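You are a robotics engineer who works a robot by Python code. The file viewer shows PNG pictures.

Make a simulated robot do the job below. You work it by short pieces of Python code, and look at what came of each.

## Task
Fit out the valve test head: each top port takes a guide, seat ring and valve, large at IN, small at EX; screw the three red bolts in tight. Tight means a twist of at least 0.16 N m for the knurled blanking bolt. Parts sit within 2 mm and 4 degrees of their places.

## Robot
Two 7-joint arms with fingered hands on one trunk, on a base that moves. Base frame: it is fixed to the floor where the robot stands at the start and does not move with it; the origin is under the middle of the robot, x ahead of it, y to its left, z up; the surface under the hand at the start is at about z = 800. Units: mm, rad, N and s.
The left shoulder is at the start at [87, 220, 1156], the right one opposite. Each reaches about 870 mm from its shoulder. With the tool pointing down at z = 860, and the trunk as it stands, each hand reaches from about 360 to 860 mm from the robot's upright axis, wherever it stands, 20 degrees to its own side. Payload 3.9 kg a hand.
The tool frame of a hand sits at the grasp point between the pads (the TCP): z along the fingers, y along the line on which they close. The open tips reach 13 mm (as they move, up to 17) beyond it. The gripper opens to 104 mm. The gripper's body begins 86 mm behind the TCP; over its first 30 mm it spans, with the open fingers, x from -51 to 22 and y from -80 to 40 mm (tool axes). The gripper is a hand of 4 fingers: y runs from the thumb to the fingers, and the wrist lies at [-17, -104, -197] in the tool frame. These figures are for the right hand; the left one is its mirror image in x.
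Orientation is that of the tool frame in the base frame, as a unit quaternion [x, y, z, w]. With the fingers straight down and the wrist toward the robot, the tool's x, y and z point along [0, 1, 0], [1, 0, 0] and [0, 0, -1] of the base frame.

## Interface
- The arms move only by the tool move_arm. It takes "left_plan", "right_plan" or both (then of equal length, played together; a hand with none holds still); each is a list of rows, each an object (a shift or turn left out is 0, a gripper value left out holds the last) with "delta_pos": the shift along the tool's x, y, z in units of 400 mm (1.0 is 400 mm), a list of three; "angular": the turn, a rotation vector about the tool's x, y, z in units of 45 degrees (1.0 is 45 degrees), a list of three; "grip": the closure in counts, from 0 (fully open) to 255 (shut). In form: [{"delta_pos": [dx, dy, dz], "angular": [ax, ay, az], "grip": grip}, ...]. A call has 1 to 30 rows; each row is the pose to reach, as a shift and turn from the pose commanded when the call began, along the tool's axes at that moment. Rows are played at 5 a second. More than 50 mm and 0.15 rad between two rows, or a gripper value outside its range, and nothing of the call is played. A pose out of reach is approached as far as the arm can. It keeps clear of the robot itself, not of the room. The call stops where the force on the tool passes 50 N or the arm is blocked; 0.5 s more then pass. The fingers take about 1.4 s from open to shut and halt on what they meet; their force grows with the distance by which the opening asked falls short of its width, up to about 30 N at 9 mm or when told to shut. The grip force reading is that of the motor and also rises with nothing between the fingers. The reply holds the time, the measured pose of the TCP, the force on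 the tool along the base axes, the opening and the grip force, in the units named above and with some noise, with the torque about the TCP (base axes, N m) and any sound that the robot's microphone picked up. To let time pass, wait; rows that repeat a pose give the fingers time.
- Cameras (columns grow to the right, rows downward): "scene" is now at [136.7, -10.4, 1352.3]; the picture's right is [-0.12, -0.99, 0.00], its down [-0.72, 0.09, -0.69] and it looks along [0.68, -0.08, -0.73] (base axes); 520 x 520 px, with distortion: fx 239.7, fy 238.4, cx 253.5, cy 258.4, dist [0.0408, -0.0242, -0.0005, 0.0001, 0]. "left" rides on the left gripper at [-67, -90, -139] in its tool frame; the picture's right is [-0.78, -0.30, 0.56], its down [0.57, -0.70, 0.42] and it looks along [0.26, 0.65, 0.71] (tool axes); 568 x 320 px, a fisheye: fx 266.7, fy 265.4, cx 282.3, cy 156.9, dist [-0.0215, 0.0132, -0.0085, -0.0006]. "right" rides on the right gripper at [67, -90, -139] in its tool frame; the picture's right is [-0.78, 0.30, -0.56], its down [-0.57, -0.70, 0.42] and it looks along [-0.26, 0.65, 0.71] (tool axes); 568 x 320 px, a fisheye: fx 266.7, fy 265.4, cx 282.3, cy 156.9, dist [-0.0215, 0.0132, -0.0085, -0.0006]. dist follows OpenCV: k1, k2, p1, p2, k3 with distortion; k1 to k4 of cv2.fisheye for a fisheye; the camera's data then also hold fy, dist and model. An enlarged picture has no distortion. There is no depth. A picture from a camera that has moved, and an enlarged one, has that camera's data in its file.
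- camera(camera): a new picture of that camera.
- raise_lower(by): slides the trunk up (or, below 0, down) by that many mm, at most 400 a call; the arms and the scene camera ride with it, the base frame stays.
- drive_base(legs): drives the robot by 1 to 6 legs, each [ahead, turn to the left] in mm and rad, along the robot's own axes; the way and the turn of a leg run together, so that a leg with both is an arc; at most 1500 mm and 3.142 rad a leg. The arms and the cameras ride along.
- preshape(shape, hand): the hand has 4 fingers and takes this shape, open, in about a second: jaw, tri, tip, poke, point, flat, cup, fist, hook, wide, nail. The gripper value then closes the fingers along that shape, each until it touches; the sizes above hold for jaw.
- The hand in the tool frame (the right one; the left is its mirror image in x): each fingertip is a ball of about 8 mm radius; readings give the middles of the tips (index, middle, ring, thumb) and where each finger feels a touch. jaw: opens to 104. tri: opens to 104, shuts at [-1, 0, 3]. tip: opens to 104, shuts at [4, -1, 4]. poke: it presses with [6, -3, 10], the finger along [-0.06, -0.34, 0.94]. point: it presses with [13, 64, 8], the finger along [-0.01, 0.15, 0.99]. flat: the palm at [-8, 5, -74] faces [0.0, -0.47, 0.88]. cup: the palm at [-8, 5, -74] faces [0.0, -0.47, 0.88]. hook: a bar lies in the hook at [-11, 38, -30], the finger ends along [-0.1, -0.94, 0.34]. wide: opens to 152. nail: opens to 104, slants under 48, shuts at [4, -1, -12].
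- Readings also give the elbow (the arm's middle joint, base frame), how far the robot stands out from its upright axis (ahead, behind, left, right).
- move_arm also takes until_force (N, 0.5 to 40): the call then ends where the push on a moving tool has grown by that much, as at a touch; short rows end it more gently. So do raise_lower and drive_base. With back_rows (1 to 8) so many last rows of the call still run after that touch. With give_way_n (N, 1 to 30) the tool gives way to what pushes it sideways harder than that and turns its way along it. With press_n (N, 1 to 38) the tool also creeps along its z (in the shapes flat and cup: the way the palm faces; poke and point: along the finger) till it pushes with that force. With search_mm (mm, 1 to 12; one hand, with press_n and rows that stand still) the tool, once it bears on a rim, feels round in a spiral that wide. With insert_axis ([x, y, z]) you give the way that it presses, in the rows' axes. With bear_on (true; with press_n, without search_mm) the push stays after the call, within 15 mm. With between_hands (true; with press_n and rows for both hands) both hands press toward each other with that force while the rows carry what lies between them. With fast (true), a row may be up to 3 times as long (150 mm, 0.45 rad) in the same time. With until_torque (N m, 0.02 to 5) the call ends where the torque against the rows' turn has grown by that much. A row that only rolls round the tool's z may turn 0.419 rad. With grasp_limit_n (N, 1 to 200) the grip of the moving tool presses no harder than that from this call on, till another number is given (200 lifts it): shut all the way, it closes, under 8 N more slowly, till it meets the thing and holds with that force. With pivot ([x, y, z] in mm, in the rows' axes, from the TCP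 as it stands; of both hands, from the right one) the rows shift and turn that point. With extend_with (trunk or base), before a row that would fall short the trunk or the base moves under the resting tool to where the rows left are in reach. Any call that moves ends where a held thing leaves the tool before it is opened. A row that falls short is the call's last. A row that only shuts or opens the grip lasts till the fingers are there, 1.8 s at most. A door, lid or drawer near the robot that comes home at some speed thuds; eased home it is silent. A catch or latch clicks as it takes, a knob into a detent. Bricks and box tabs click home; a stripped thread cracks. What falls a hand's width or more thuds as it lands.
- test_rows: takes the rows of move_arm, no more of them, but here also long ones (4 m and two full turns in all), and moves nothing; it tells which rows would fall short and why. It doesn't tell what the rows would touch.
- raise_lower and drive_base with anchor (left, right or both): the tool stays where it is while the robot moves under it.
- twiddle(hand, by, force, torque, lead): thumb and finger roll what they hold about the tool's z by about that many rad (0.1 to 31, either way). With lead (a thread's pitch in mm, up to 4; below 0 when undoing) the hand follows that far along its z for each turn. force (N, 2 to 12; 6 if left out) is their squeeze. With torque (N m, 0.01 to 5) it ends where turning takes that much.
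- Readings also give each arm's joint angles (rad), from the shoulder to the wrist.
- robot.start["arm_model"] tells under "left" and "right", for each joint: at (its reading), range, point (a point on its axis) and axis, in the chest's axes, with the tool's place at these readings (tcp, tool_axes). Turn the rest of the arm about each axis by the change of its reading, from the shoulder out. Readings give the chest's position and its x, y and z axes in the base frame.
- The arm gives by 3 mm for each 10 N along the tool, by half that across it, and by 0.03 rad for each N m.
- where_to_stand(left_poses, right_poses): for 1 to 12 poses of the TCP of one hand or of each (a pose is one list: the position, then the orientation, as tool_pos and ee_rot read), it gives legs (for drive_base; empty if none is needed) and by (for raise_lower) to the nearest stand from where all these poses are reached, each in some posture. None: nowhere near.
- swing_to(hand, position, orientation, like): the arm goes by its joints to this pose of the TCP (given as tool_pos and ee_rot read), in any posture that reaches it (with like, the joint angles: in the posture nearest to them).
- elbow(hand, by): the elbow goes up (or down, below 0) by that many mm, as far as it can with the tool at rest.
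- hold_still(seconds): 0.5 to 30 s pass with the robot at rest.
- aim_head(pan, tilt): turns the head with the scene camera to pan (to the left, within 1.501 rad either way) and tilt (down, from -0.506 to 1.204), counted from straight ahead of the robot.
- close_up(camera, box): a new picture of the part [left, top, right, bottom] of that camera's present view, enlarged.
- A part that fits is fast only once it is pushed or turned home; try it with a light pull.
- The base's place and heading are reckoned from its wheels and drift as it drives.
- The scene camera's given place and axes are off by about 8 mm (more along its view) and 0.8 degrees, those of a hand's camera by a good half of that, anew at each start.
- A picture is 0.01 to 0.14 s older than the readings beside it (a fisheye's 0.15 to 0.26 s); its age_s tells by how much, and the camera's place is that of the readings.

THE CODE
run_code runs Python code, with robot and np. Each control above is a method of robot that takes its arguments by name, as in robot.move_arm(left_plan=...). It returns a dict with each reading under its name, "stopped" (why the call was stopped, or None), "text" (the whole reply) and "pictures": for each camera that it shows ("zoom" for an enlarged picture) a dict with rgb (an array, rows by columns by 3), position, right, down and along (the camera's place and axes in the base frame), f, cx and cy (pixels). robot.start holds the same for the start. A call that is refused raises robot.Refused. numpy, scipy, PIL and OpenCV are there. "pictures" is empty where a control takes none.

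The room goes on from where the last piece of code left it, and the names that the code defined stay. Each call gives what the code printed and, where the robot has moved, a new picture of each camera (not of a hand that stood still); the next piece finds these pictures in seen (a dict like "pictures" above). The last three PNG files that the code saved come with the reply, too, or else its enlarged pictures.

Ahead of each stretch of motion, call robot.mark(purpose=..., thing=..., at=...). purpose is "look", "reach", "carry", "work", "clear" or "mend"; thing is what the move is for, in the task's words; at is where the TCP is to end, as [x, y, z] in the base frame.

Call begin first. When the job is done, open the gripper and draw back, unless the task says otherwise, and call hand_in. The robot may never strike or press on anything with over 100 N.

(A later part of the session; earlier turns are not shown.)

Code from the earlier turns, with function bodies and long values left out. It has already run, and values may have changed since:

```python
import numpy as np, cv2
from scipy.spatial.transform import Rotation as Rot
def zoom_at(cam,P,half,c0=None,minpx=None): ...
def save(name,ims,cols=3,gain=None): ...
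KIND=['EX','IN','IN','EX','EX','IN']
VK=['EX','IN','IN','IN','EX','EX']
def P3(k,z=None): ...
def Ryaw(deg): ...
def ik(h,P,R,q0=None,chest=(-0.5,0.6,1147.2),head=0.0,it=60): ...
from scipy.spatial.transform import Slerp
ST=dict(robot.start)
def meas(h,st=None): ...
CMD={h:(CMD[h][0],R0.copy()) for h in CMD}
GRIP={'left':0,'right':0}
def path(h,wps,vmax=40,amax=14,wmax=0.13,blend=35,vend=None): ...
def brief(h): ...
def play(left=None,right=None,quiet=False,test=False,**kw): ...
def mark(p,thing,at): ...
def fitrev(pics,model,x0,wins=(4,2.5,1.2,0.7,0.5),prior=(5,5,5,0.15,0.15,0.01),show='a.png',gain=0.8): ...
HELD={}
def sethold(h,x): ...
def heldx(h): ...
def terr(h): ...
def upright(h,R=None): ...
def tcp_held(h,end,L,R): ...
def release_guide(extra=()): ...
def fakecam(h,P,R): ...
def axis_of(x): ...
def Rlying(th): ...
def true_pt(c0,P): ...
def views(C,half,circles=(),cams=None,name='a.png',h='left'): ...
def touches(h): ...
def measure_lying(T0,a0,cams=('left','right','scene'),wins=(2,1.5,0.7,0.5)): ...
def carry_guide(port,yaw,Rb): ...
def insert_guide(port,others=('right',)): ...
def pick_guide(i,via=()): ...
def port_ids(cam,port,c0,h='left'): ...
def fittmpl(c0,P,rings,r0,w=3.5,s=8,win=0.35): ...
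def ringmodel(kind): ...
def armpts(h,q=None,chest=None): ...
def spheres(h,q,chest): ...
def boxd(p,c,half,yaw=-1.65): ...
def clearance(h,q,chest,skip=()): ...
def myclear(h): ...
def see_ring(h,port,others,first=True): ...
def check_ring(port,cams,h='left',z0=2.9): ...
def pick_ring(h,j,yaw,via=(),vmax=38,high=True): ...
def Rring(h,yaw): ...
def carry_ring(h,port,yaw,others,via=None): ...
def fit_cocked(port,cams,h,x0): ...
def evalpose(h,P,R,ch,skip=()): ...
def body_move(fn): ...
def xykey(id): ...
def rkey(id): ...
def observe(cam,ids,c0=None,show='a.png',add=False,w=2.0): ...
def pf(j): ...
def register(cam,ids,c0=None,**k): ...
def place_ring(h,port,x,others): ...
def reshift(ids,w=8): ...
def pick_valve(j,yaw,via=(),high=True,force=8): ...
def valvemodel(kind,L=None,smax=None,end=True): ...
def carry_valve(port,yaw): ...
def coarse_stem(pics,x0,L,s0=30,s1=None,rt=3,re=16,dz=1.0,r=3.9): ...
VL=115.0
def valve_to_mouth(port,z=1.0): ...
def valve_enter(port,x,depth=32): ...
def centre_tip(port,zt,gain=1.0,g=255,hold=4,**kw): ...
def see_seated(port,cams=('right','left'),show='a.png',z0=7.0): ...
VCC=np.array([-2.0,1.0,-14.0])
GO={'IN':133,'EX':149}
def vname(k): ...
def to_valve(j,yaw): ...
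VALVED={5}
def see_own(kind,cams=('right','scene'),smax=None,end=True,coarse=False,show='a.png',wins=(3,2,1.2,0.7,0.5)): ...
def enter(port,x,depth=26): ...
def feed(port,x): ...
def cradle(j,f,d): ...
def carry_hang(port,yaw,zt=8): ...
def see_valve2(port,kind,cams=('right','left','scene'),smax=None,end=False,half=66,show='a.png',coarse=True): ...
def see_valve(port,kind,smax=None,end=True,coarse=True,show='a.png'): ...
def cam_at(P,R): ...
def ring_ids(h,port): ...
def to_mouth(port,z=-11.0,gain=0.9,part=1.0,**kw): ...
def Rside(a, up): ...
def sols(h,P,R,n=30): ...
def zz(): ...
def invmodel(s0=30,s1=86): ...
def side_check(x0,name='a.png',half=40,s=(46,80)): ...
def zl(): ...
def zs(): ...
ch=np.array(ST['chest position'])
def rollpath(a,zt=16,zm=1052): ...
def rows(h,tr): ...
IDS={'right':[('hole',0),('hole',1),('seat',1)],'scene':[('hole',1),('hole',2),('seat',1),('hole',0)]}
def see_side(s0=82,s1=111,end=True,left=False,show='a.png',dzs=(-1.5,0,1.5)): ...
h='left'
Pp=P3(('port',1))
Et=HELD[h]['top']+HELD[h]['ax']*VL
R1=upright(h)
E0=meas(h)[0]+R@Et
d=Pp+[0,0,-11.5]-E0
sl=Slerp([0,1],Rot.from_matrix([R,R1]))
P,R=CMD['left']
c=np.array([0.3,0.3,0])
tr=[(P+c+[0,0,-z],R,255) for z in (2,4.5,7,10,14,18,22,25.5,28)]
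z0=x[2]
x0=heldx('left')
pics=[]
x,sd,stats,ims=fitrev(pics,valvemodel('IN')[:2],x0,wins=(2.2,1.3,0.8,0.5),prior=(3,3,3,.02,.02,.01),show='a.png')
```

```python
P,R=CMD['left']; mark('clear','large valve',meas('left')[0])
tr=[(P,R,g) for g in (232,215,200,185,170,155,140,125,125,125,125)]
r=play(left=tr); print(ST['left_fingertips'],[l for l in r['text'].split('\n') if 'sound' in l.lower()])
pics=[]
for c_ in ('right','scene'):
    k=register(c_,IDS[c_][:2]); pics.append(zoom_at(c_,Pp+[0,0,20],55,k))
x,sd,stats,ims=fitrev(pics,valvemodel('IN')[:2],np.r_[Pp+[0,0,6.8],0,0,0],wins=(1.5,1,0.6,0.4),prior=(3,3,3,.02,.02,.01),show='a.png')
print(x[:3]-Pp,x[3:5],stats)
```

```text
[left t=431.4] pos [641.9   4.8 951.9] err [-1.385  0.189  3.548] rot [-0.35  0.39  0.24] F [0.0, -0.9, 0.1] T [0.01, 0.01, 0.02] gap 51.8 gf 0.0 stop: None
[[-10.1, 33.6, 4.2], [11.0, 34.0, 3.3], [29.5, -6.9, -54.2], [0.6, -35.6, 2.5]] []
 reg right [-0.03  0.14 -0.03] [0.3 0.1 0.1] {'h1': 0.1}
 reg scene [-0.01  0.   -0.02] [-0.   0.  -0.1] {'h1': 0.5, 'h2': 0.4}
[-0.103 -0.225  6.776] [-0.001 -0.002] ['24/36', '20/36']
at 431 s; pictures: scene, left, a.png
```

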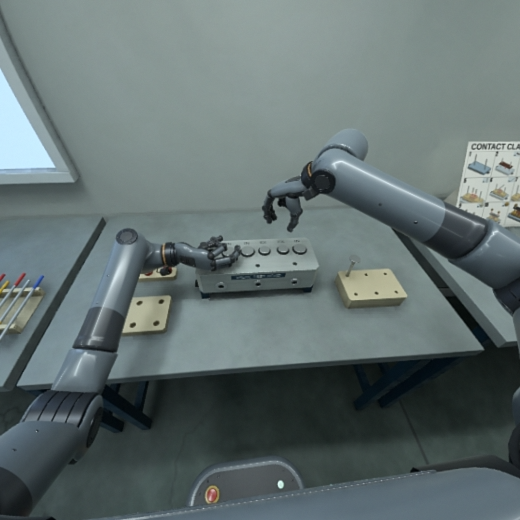

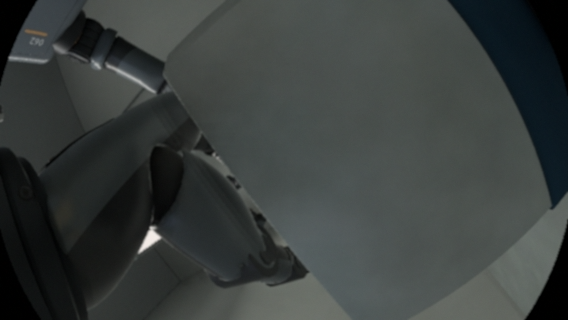

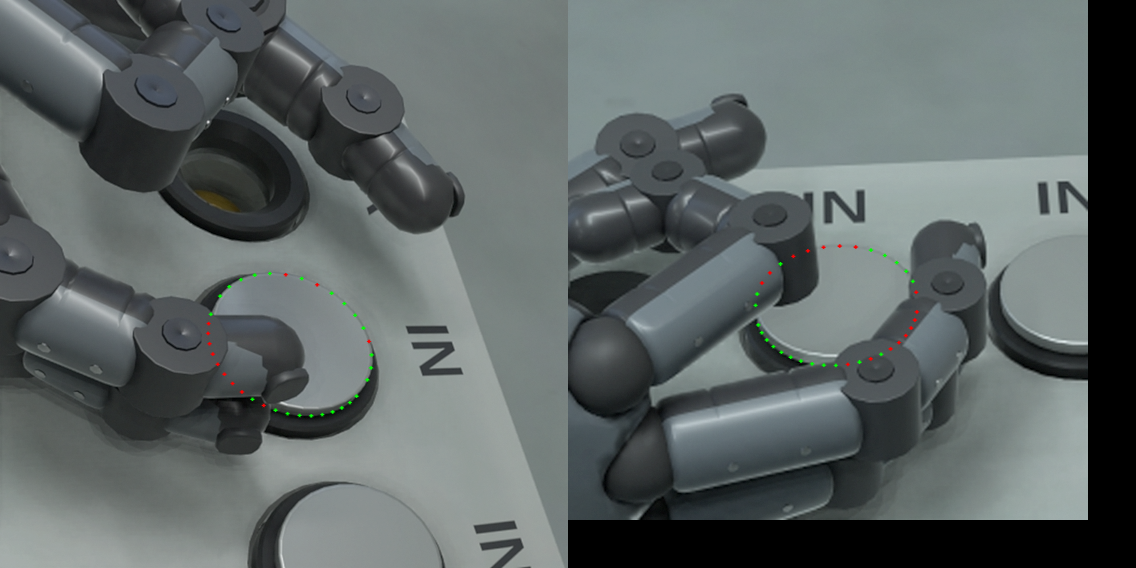

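```python
VALVED.add(1)
P,R=CMD['left']; WL=np.array([515,222,1075.]); RW=Ryaw(-44)
print(np.degrees(Rot.from_matrix(RW@R.T).magnitude()))
trL=path('left',[(P+[0,0,50]-R[:,2]*25,R,125),(WL,RW,125)],vmax=26,amax=10,wmax=0.14,blend=25)
q=np.array(ST['left_joint angles']); cl=[]
for w in trL:
    q,e=ik('left',w[0],w[1],q,chest=ch); cl.append(clearance('left',q,ch))
print(len(trL),[c[0] for c in cl],q.round(2))
h='right'; j=0; Vp=P3(('valve',j)); Rr=Ryaw(-12); g=GO[VK[j]]; tgt=Vp-Rr@VCC; e=terr(h)*[0.7,0.7,0]
trR=path(h,[(tgt+[0,0,85]-e,Rr,g),(tgt+[0,0,38]-e,Rr,g)],vmax=26,amax=9,blend=35); print(len(trR))
t=play(left=trL,right=trR,test=True); print(t.split('\n')[0]); assert 'every row is in reach' in t
mark('reach','small valve',tgt)
play(left=trL,right=trR); assert not ST['stopped']; print(ST['left_joint angles'])
f=observe(h,[('valve',j)],w=6,show='b.png')[0]; assert f['n']>35
d=f['P']-(meas(h)[0]+Rr@VCC); print('aim',d,ST['right_fingertips'])
```

```text
124.15702866795579
21 [4, 19, 40, 62, 71, 76, 83, 93, 103, 114, 126, 138, 152, 167, 175, 180, 184, 187, 188, 190, 190] [ 0.46  0.64  0.08  2.22  1.11 -1.85 -0.03]
14
every row is in reach
[left t=436.1] pos [ 511.9  221.1 1078.1] err [-3.1 -0.9  3.1] rot [-0.3   0.12  0.01] F [0.7, 0.4, -0.4] T [0.0, -0.02, 0.03] gap 52.0 gf 0.0 stop: None
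[right t=436.1] pos [ 580.8 -352.5  946.3] err [-3.862  3.202  1.426] rot [0.18 0.14 0.14] F [-0.5, 0.5, 0.4] T [0.01, -0.02, -0.01] gap 41.6 gf 0.0 stop: None
[0.428, 0.796, 0.049, 2.238, 1.222, -1.731, 0.028]
right ('valve', 0) d [ 0.64 -1.01] dr 0.32 n 62
aim [  2.616  -1.275 -39.426] [[8.7, 28.8, 4.4], [-11.1, 29.5, 3.5], [-30.3, -6.8, -53.9], [-0.1, -29.6, 3.1]]
at 436 s; pictures: scene, right, left, b.png
```

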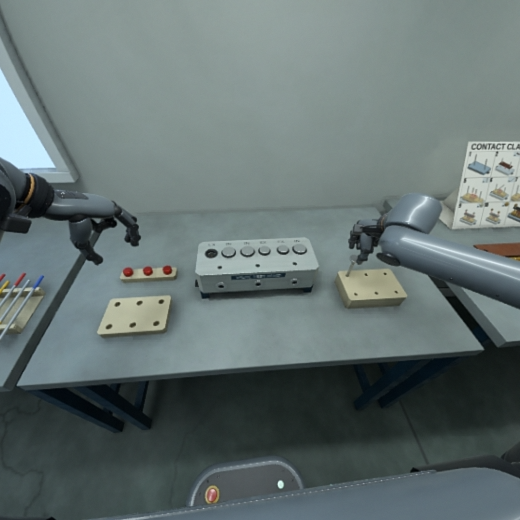

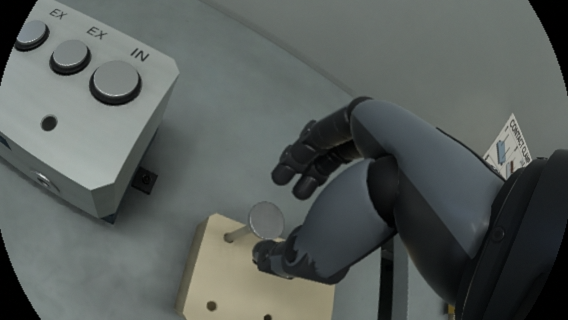

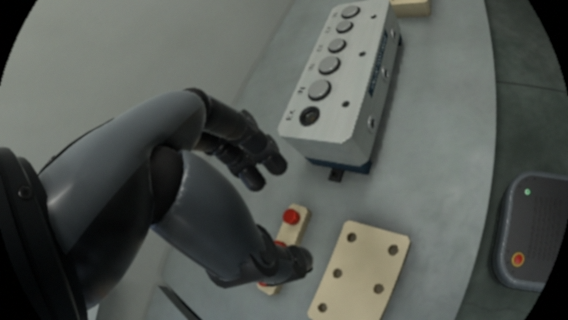

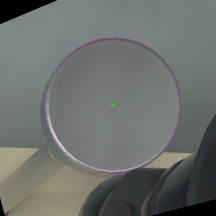

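```python
cradle(0,f,d)
off=meas(h)[0]+CMD[h][1]@VCC-f['P']; assert np.hypot(*off[:2])<2.5
def carry_hang(port,yaw,zt=8,g2=220):
    h='right'; Pp=P3(('port',port)); Pn,Rn=CMD[h]; R=Ryaw(yaw); g=GRIP[h]
    HELD[h]=dict(top=np.array([-2.6,2.6,-9.6]),ax=np.array([0,0,1.]))
    hov=tcp_held(h,Pp+[0,0,zt],VL,R)-np.array([-4,3,0.3])+R@np.array([-2.5,0,0])
    mark('carry',vname(KIND[port]),Pp+[0,0,18])
    d=hov-Pn; d[2]=0; u=d/np.linalg.norm(d); o=Rn@np.array([-0.6,0,0])
    pre=[(Pn+o+[0,0,z],Rn,gg) for z,gg in ((2,g),(5,g),(9,g2))]
    keep=CMD[h]; CMD[h]=(pre[-1][0],Rn); GRIP[h]=g2
    for vm in (30,33,36,39,42,45):
        tr=path(h,[(np.r_[(Pn+o)[:2],hov[2]+22],),(hov-u*28+[0,0,20],R),(hov,R)],vmax=vm,amax=7.5,blend=26)
        if len(tr)<=24: break
    CMD[h]=keep; tr=pre+tr; tr+=[tr[-1]]*min(4,30-len(tr)); print('rows',len(tr),vm)
    t=play(right=tr,test=True); assert 'every row is in reach' in t, t
    r=play(right=tr,grasp_limit_n=2.5); print(r.get(h+'_touch'),ST['right_fingertips']); assert not r['stopped']
carry_hang(0,28)
ids=ring_ids('right',0)
for c in ids: register(c,ids[c],show=None)
x=see_valve(0,'EX')
```

```text
[right t=438.8] pos [ 582.9 -354.1  906.7] err [-4.378  2.878  1.252] rot [0.2  0.31 0.14] F [-1.1, -0.4, -0.1] T [-0.01, 0.03, 0.06] gap 16.8 gf 0.0 stop: None
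at [-0.516 -0.325 -0.174] [[7.5, 16.3, 4.0], [-10.5, 16.0, 4.3], [-30.3, -6.8, -53.9], [-0.4, -18.0, 3.0]] [[0.9, 1.7, 4.2], [-6.1, 4.1, 4.6], None, [-1.8, -3.0, 3.3]]
rows 30 30
[right t=445.3] pos [ 642.2   51.3 1034.5] err [-4.711  2.07   1.247] rot [ 0.06  0.1  -0.01] F [0.2, 0.9, -2.3] T [-0.01, -0.01, 0.01] gap 14.6 gf 0.1 stop: None
[[5.0, 15.6, -7.3], None, None, [-1.6, -11.4, -7.2]] [[8.3, 14.7, 4.5], [-11.5, 14.8, 4.5], [-29.8, -7.4, -53.3], [-0.1, -15.8, 3.1]]
 reg left [-0.05 -0.04  0.06] [-0.1  0.1  0. ] {'h0': 0.5, 'h1': 0.5, 'h2': 0.5}
 reg right [0.05 0.02 0.01] [ 0.  -0.1  0.1] {'h0': 0.2}
 reg scene [-0.01  0.    0.01] [-0.   0.  -0.2] {'s0': 0.6, 'h0': 0.5, 'h1': 0.4, 'h2': 0.4}
 valve [ 647.432   50.002 1044.736   -0.044    0.063    0.   ] moved [ 1.715 -0.223  0.636 -0.044  0.063] ['54/94', '70/94', '68/94'] tip-port [-2.836  3.867  9.92 ]
held {'top': array([ -3.602,   4.01 , -10.236]), 'ax': array([ 0.076, -0.009,  0.997])}
at 446 s; pictures: scene, right, a.png
```

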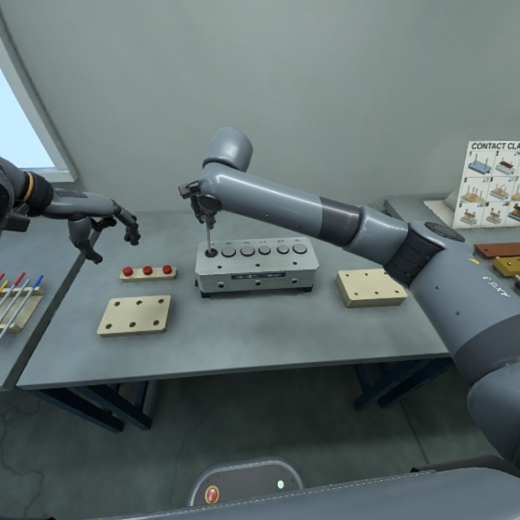

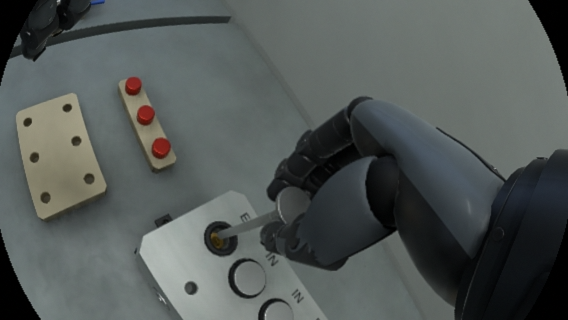

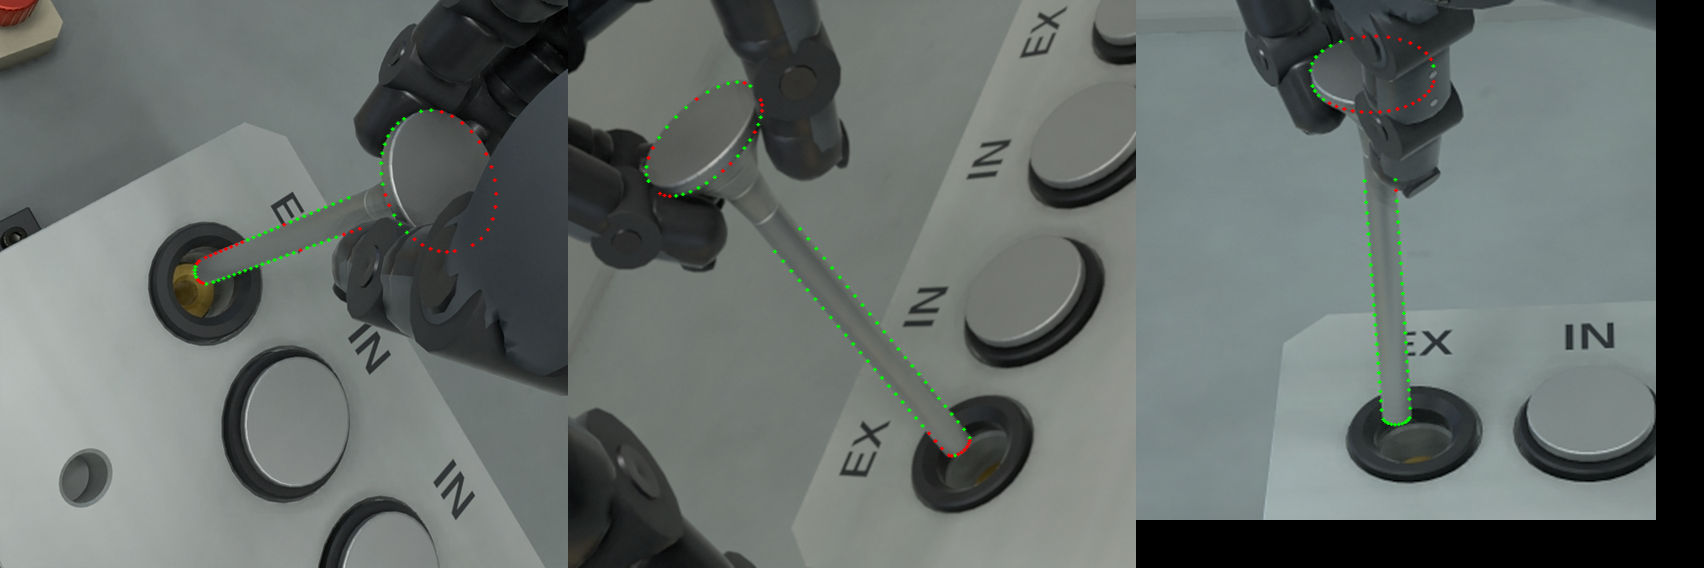

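```python
x=to_mouth(0,z=-13.0,part=0.8,gain=0.85)
```

```text
[right t=448.3] pos [ 641.3   54.1 1010.9] err [-4.921  3.687  0.473] rot [0.52 0.08 0.  ] F [0.0, 0.8, -0.6] T [0.0, 0.0, 0.03] gap 13.8 gf 0.1 stop: None
[[7.7, 15.3, 5.7], [-10.7, 15.5, 3.7], [-29.8, -7.4, -53.3], [-0.1, -15.8, 3.1]] [[5.4, 14.9, -6.0], [-9.5, 12.4, -2.2], None, [-2.1, -11.5, -7.0]]
 valve [ 646.851   52.193 1022.442   -0.042    0.003    0.   ] moved [ 0.68  -1.129  1.077 -0.033 -0.009] ['34/84', '66/84', '49/84'] tip-port [ -3.236  -0.781 -12.609]
held {'top': array([ -4.982,   4.088, -11.231]), 'ax': array([ 0.083, -0.043,  0.996])}
at 448 s; pictures: scene, right, a.png
```

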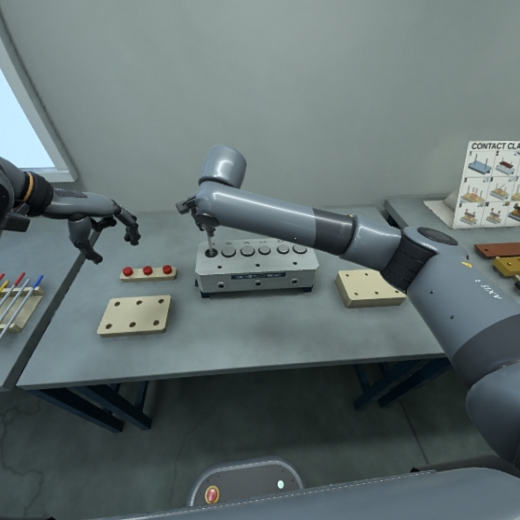

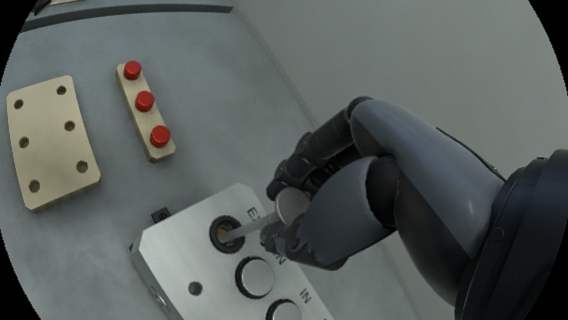

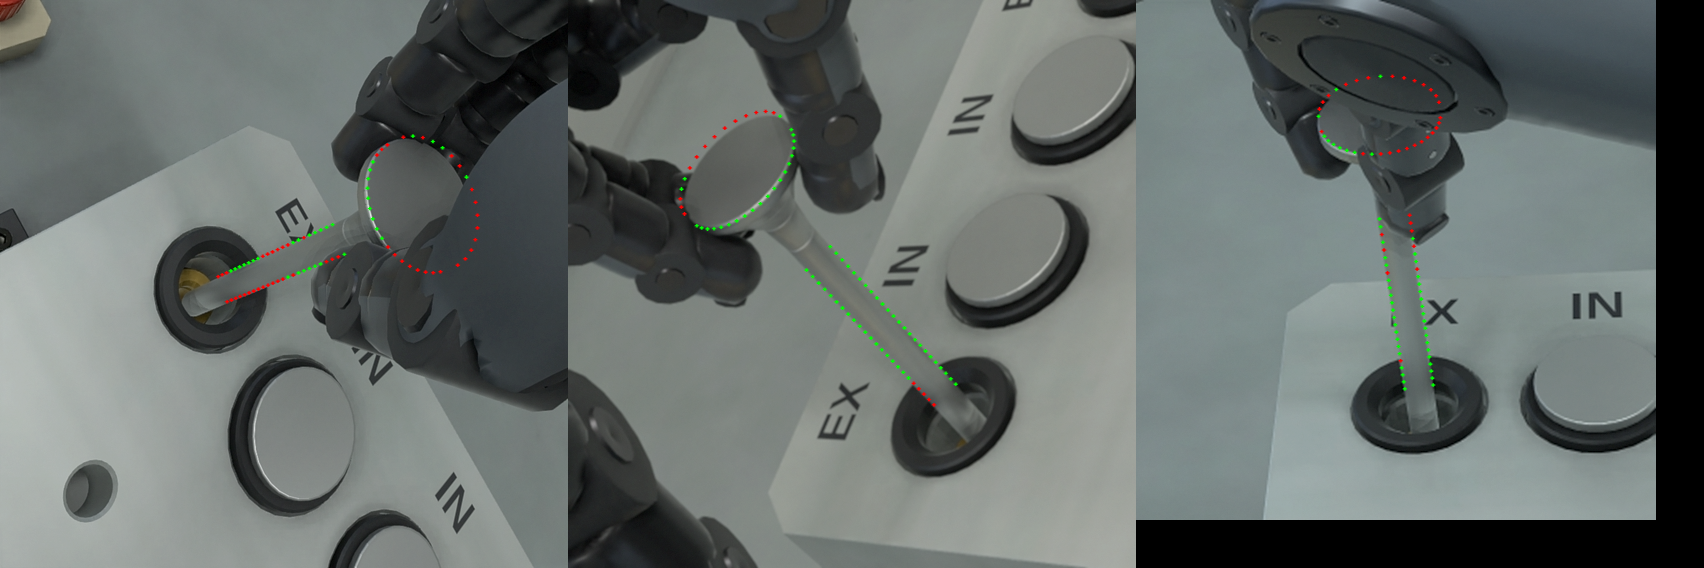

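```python
HELD[h]['top']=HELD[h]['top']+HELD[h]['ax']*2.2
x=see_valve(0,'EX',smax=VL-16,end=False,coarse=False)
```

```text
valve [ 647.196   52.263 1020.982   -0.05     0.001    0.   ] moved [ 0.438  0.063  0.738 -0.008 -0.002] ['43/84', '51/84', '55/84'] tip-port [ -3.815  -0.959 -14.027]
held {'top': array([-4.994,  4.415, -9.765]), 'ax': array([ 0.085, -0.051,  0.995])}
at 448 s; pictures: a.png
```

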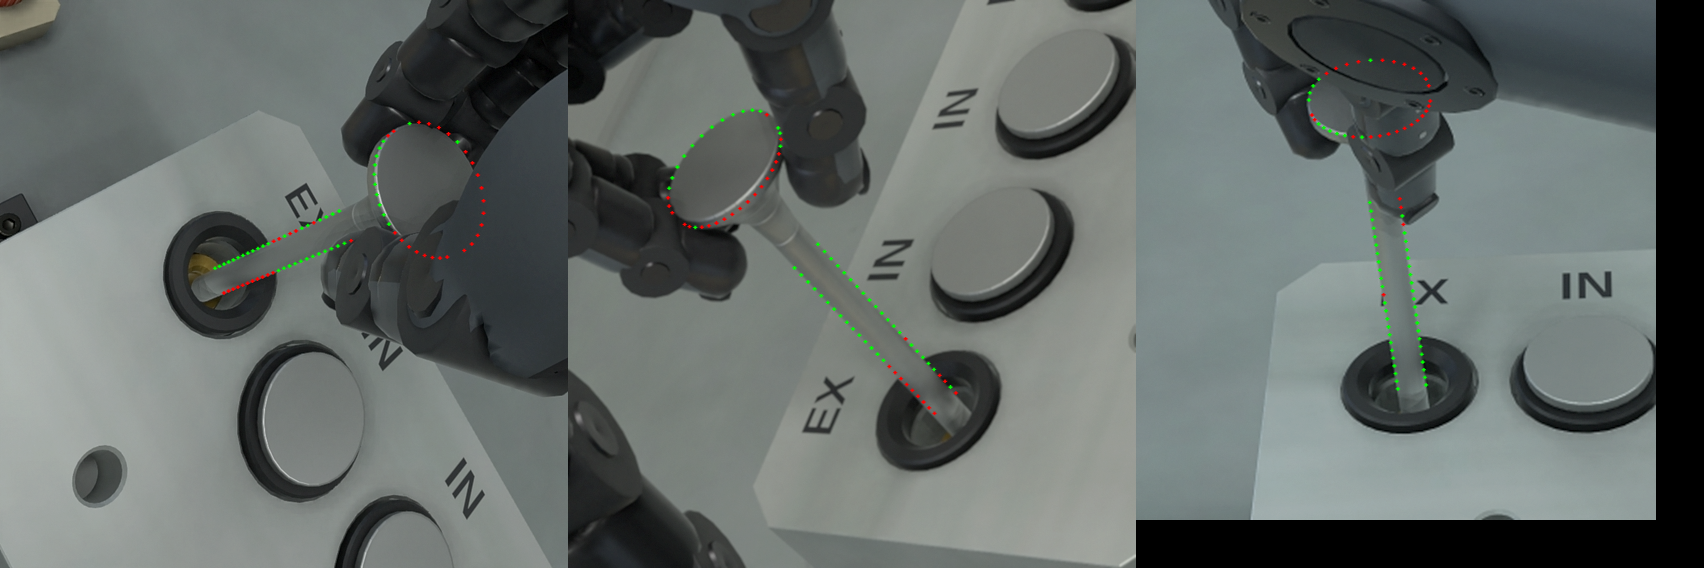

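```python
def see_valve3(port,kind,smax=VL-16,show='a.png',dxs=(0,-1.8),dzs=(-1.2,0,1.2)):
    h='right'; x0=heldx(h); ids=ring_ids(h,port); pics=[]
    for c in ('right','left','scene'):
        k=register(c,ids[c],verbose=False); pics.append(zoom_at(c,x0[:3]+axis_of(x0)*smax*0.55,66,k))
    best=None; M=valvemodel(kind,smax=smax,end=False)
    for dx in dxs:
        for dz in dzs:
            s=x0+np.array([dx,-dx*0.3,dz,-dx/85,dx*0.3/85,0])
            x,sd,stats,ims=fitrev(pics,M,s,wins=(1.3,0.9,0.6,0.5),prior=(3,3,3,.05,.05,.01),show=None)
            sc=sum(int(q.split('/')[0]) for q in stats); print('  ',dx,dz,sc,(x[:3]+axis_of(x)*VL-P3(('port',port))).round(2))
            if best is None or sc>best[0]: best=(sc,x,stats,ims)
    sc,x,stats,ims=best; save(show,ims,3)
    print(' valve',x,stats,'tip-port',x[:3]+axis_of(x)*VL-P3(('port',port))); sethold(h,x); return x,sc
x,sc=see_valve3(0,'EX')
```

```text
0 -1.2 148 [ -1.73  -1.55 -13.98]
   0 0 141 [ -3.51  -0.98 -14.09]
   0 1.2 140 [ -2.76  -1.09 -12.73]
   -1.8 -1.2 149 [ -1.54  -1.61 -13.95]
   -1.8 0 145 [ -1.57  -1.6  -13.91]
   -1.8 1.2 147 [ -3.22  -0.97 -14.12]
 valve [ 645.514   52.82  1021.188   -0.016   -0.009    0.   ] ['49/84', '68/84', '32/84'] tip-port [ -1.54   -1.611 -13.946]
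held {'top': array([ -3.727,   3.194, -10.057]), 'ax': array([ 0.06 , -0.025,  0.998])}
at 448 s; pictures: a.png
```

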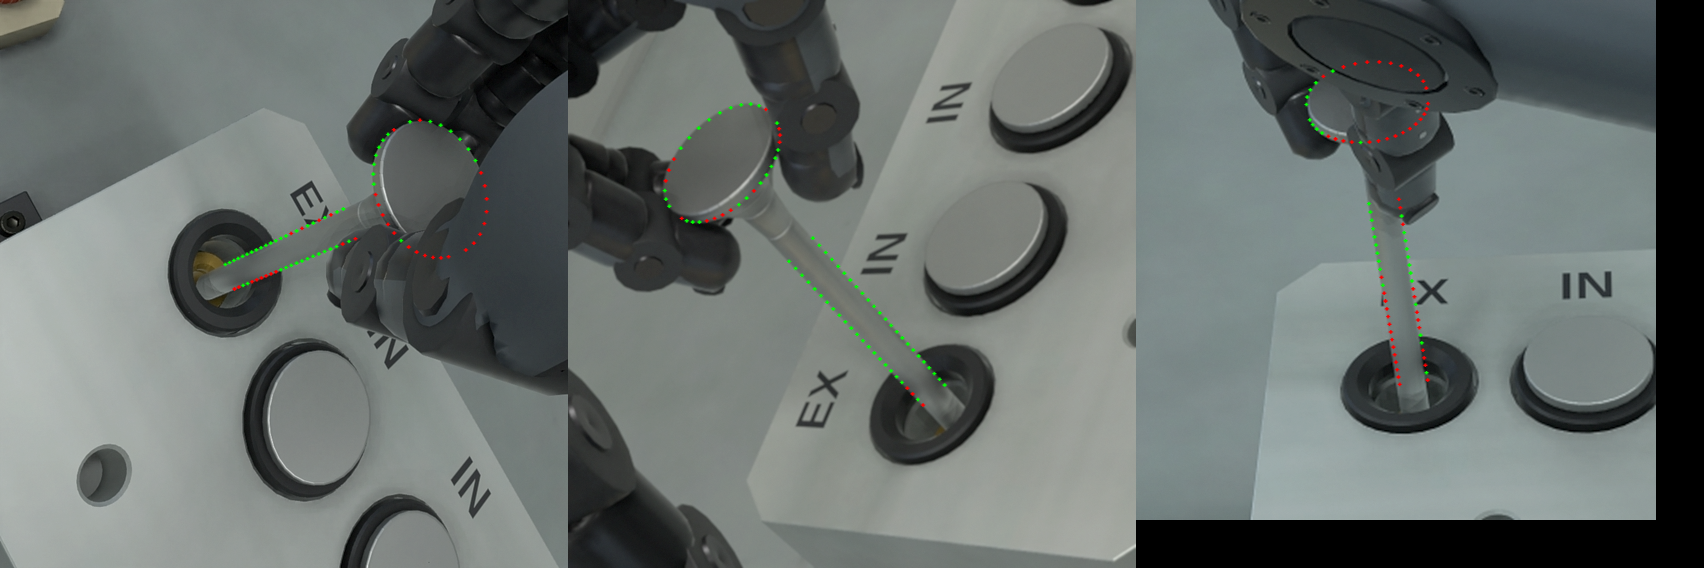

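```python
P,R=CMD[h]; g=GRIP[h]; c=np.array([1.1,0.8,-1.5])
play(right=[(P+c*0.5,R,g)]+[(P+c,R,g)]*4); print(ST['right_fingertips'],ST.get('right_touch'))
x,sc=see_valve3(0,'EX',dxs=(0,-1.2),dzs=(-1,0.6))
```

```text
[right t=449.8] pos [ 643.4   53.9 1011. ] err [-3.921  2.687  2.073] rot [ 0.49  0.23 -0.  ] F [0.5, 0.2, -0.5] T [-0.03, -0.01, 0.02] gap 14.7 gf 0.0 stop: None
[[7.8, 15.4, 4.7], [-10.7, 15.5, 3.7], [-29.8, -7.4, -53.3], [-0.1, -15.8, 3.1]] [[5.2, 15.0, -7.1], [-8.4, 11.3, -0.2], None, [-0.9, -11.9, -7.0]]
   0 -1 85 [  1.08  -2.35 -14.95]
   0 0.6 76 [ -0.12  -1.23 -12.47]
   -1.2 -1 82 [  1.19  -2.34 -14.81]
   -1.2 0.6 79 [ -0.11  -1.73 -14.74]
 valve [ 648.08    53.158 1020.168   -0.015   -0.019    0.   ] ['26/84', '36/84', '23/84'] tip-port [  1.076  -2.353 -14.951]
held {'top': array([-3.403,  3.849, -8.95 ]), 'ax': array([ 0.051, -0.029,  0.998])}
at 450 s; pictures: scene, right, a.png
```

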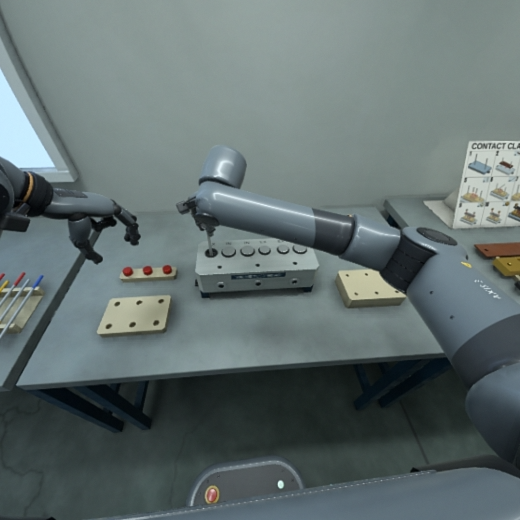

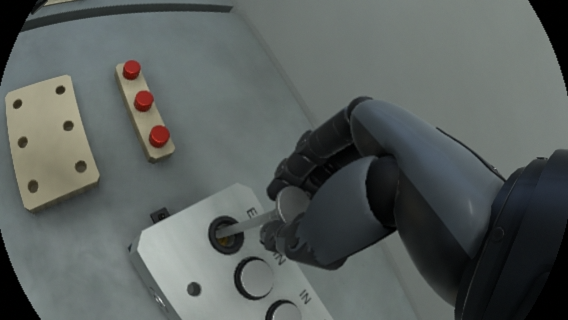

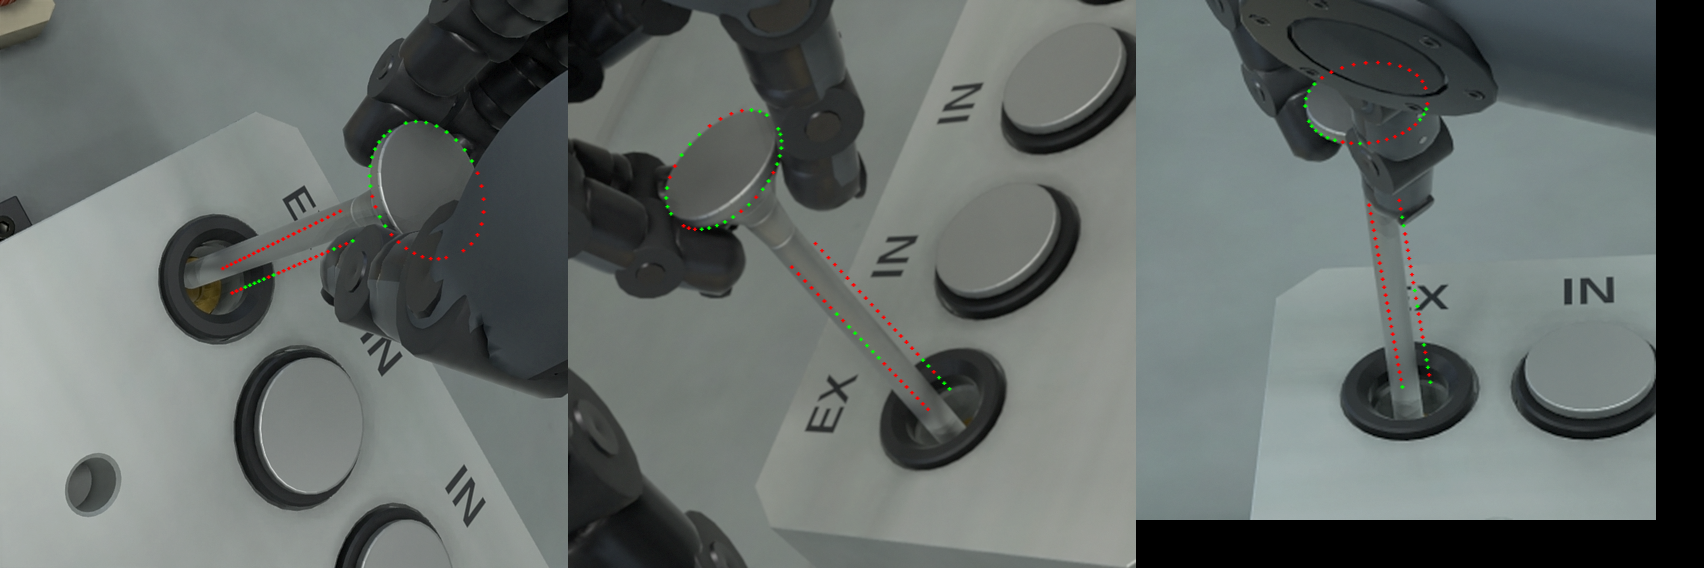

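```python
P,R=CMD[h]
play(right=[(P,R,242)]*7,grasp_limit_n=2); print(ST['right_fingertips'],ST.get('right_touch'))
x=see_valve(0,'EX',smax=VL-20,end=False,coarse=True)
```

```text
[right t=451.5] pos [ 643.5   53.8 1011. ] err [-3.821  2.587  2.073] rot [ 0.49  0.23 -0.  ] F [0.7, 0.8, 0.3] T [0.01, -0.05, -0.09] gap 13.7 gf 1.9 stop: None
[[7.8, 15.4, 4.7], [-10.7, 15.5, 3.7], [-29.8, -7.3, -56.6], [0.1, -14.8, 3.6]] [[5.6, 15.6, -7.2], [-9.7, 11.9, -2.0], None, [-0.4, -11.1, -7.7]]
 valve [ 647.874   53.244 1020.934   -0.033    0.021    0.   ] moved [-0.306  0.186  0.766 -0.018  0.04 ] ['53/84', '63/84', '62/84'] tip-port [ -1.188   2.326 -14.13 ]
held {'top': array([-3.143,  3.672, -9.735]), 'ax': array([ 0.095, -0.026,  0.995])}
at 452 s; pictures: scene, a.png
```

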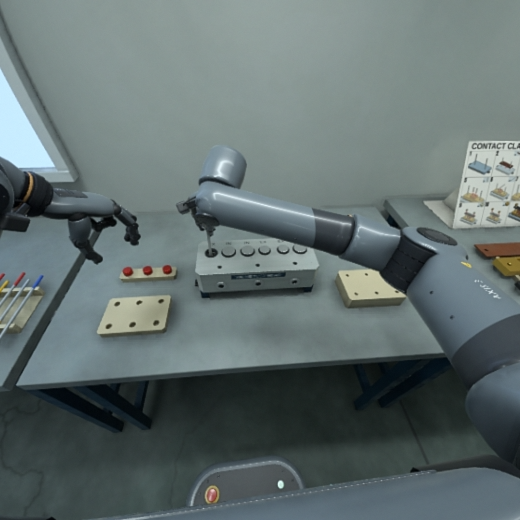

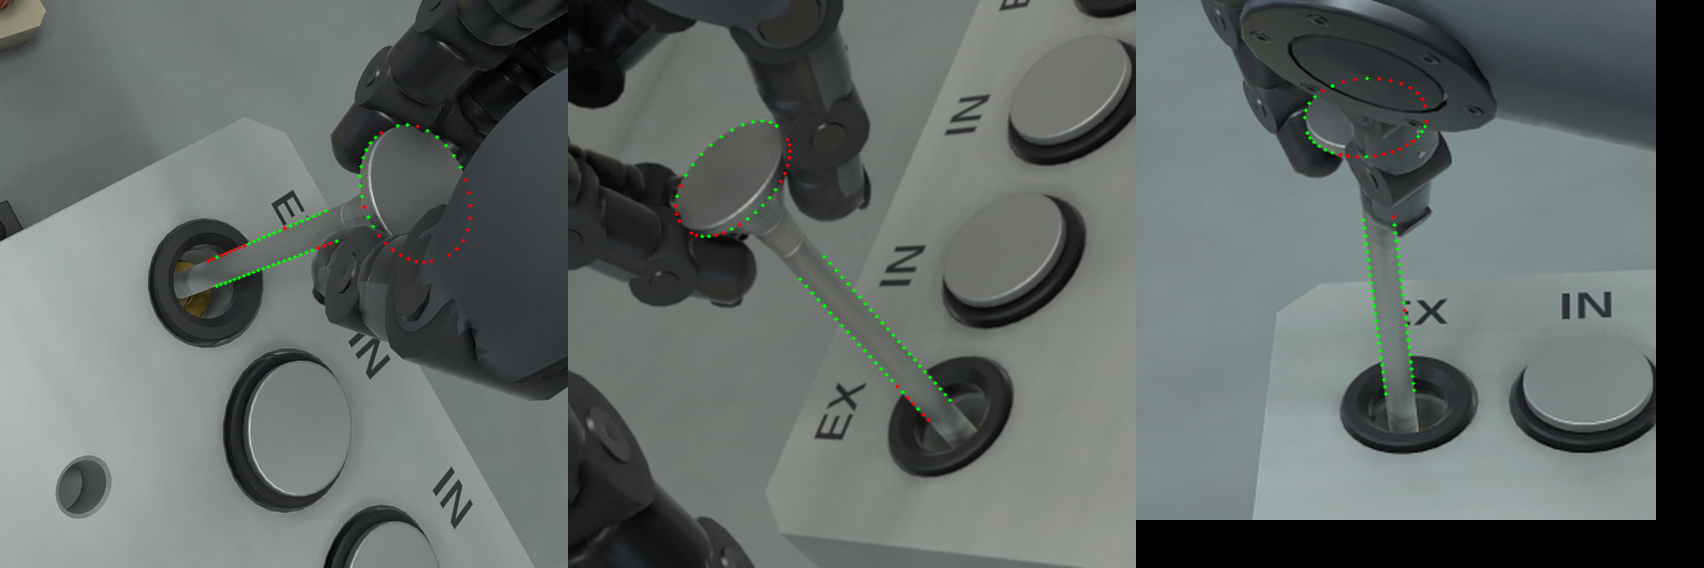

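```python
P,R=CMD[h]; g=GRIP[h]; c=np.array([0.5,-1.5,-1.0])
play(right=[(P+c*0.5,R,g)]+[(P+c,R,g)]*4); print(ST['right_fingertips'],ST.get('right_touch'))
x=see_valve(0,'EX',smax=VL-20,end=False,coarse=True)
```

```text
[right t=452.6] pos [ 645.2   53.7 1010.2] err [-2.621  3.987  2.273] rot [ 0.49  0.23 -0.  ] F [-0.7, -0.5, 0.1] T [0.04, -0.02, -0.02] gap 13.7 gf 1.5 stop: None
[[7.8, 15.4, 4.7], [-10.7, 15.5, 3.7], [-29.8, -7.3, -56.6], [0.1, -14.8, 3.6]] [[5.3, 15.3, -7.3], [-9.1, 11.7, -1.8], None, [-0.3, -10.5, -6.3]]
 valve [ 650.148   51.179 1019.501   -0.061    0.031    0.   ] moved [ 0.574 -1.965 -0.633 -0.028  0.01 ] ['52/84', '57/84', '61/84'] tip-port [ -2.155   1.417 -15.38 ]
held {'top': array([-5.105,  3.251, -8.984]), 'ax': array([ 0.117, -0.047,  0.992])}
at 453 s; pictures: scene, a.png
```

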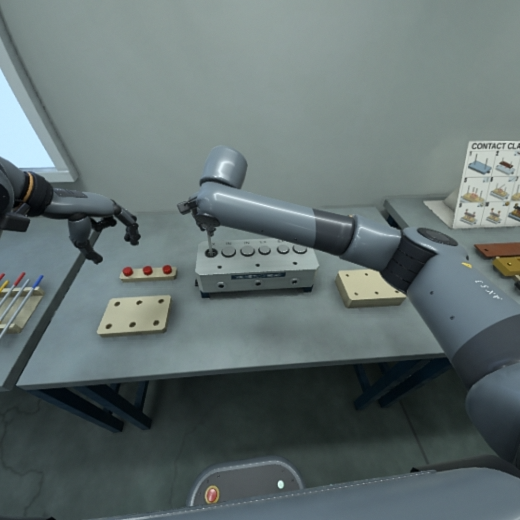

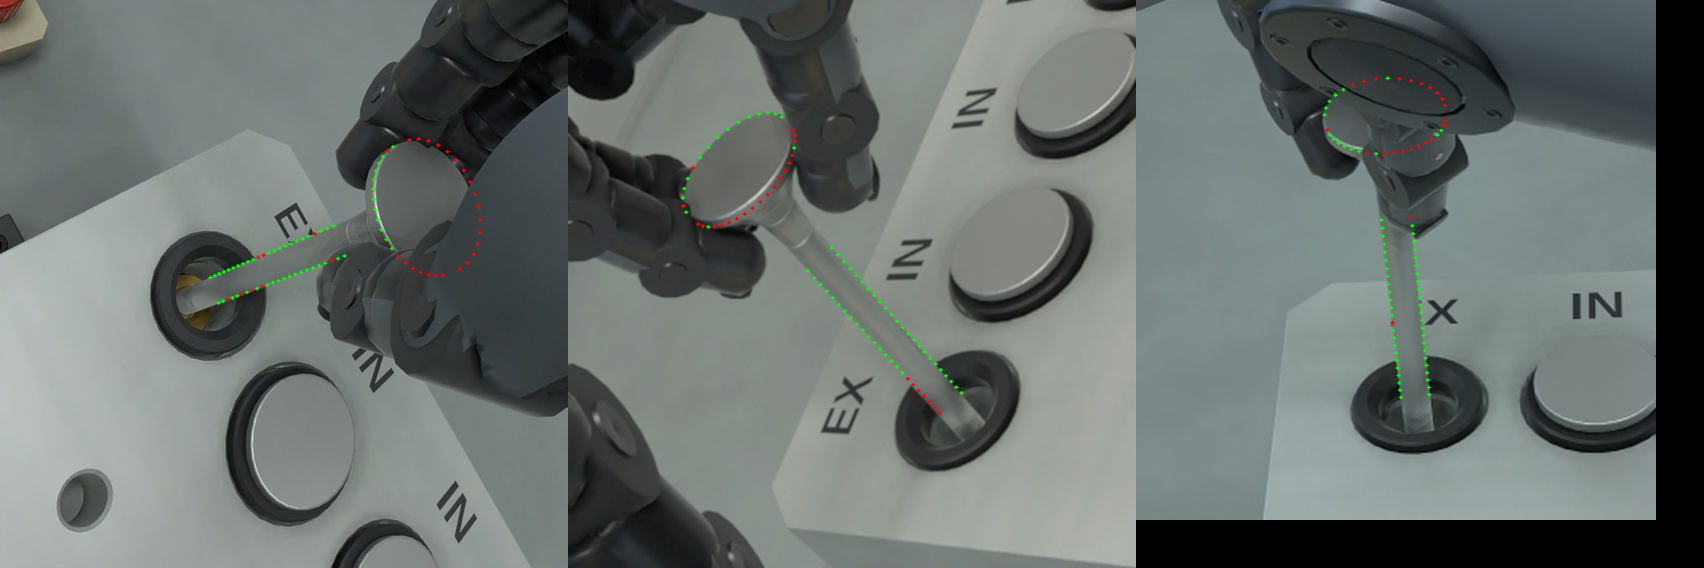

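```python
x,sc=see_valve3(0,'EX',smax=VL-20,dxs=(-1.2,-2.0),dzs=(-0.6,0.5))
```

```text
-1.2 -0.6 179 [ -0.3    0.96 -15.4 ]
   -1.2 0.5 185 [ -0.29   0.95 -15.39]
   -2.0 -0.6 183 [ -0.28   0.95 -15.39]
   -2.0 0.5 188 [ -0.29   0.95 -15.39]
 valve [ 648.133   51.631 1019.688   -0.028    0.023    0.   ] ['58/84', '69/84', '61/84'] tip-port [ -0.294   0.947 -15.39 ]
held {'top': array([-3.774,  1.686, -9.264]), 'ax': array([ 0.094, -0.021,  0.995])}
at 453 s; pictures: a.png
```

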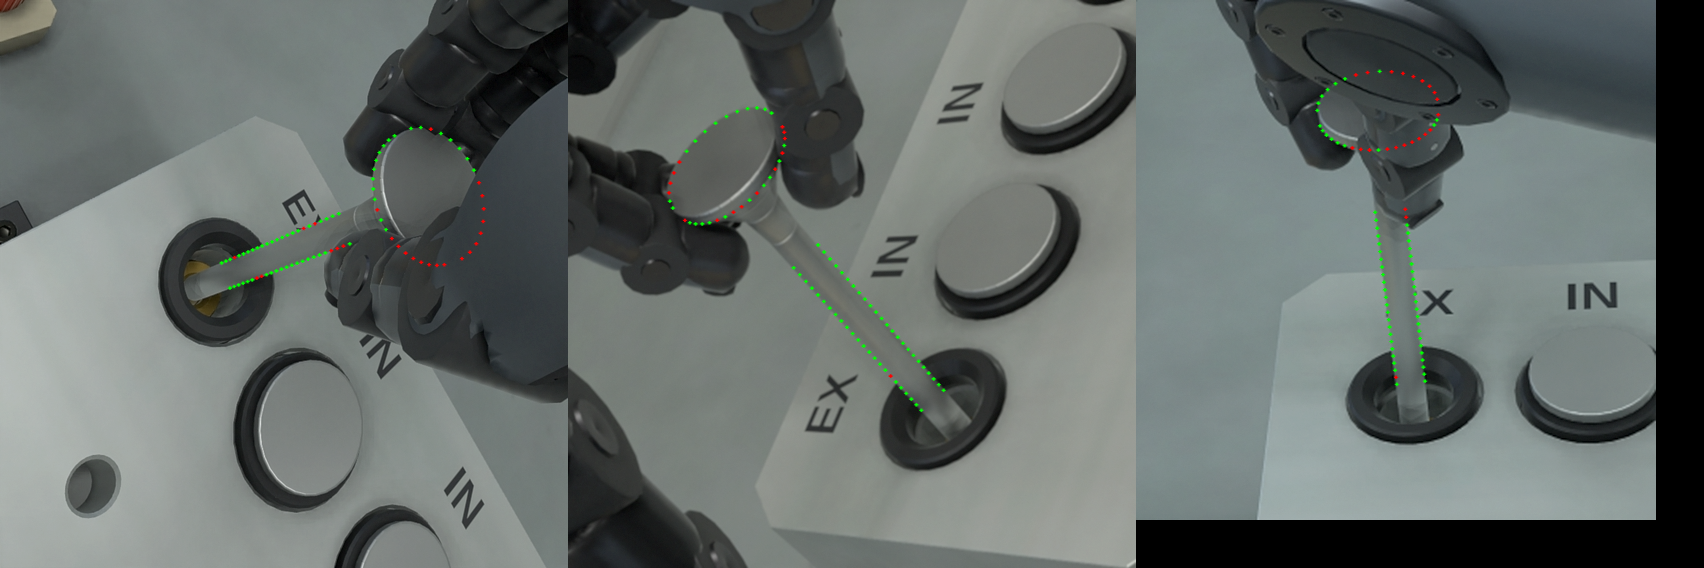

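```python
h='right'; P,R=CMD[h]; g=GRIP[h]; z0=x[2]; brief(h)
tr=[(P+[0.1,-0.4,-z],R,g) for z in (1.5,3,4.5,6)]
play(right=tr+[tr[-1]]*3); print(ST['right_fingertips'],ST.get('right_touch'))
x,sc=see_valve3(0,'EX',smax=VL-26,dxs=(0,-1.4),dzs=(-1.2,0,1.5)); print('head went down',z0-x[2],'score',sc)
```

```text
[right t=452.6] pos [ 645.2   53.7 1010.2] err [-2.621  3.987  2.273] rot [ 0.49  0.23 -0.  ] F [-0.7, -0.5, 0.1] T [0.04, -0.02, -0.02] gap 13.7 gf 1.5 stop: None
[right t=454.1] pos [ 643.2   53.3 1001.2] err [-4.721  3.987 -0.727] rot [ 0.49  0.23 -0.  ] F [-0.6, 0.3, -0.7] T [0.0, -0.01, 0.0] gap 13.7 gf 1.8 stop: None
[[7.8, 15.4, 4.7], [-10.7, 15.5, 3.7], [-29.8, -7.3, -56.6], [0.1, -14.8, 3.6]] [[4.7, 15.5, -6.9], [-9.7, 11.0, -1.3], None, [-1.2, -10.9, -6.8]]
   0 -1.2 137 [  0.95   0.09 -26.89]
   0 0 120 [  1.     0.22 -24.59]
   0 1.5 161 [  0.55   0.03 -22.45]
   -1.4 -1.2 108 [  3.03   0.21 -24.67]
   -1.4 0 110 [  3.03   0.18 -24.66]
   -1.4 1.5 111 [  1.86   0.35 -23.78]
 valve [ 648.385   52.32  1012.669   -0.022    0.009    0.   ] ['46/84', '53/84', '62/84'] tip-port [  0.551   0.026 -22.45 ]
held {'top': array([ -3.99 ,   4.2  , -11.217]), 'ax': array([ 0.079, -0.023,  0.997])}
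head went down 7.019045856480034 score 161
at 454 s; pictures: scene, right, a.png
```

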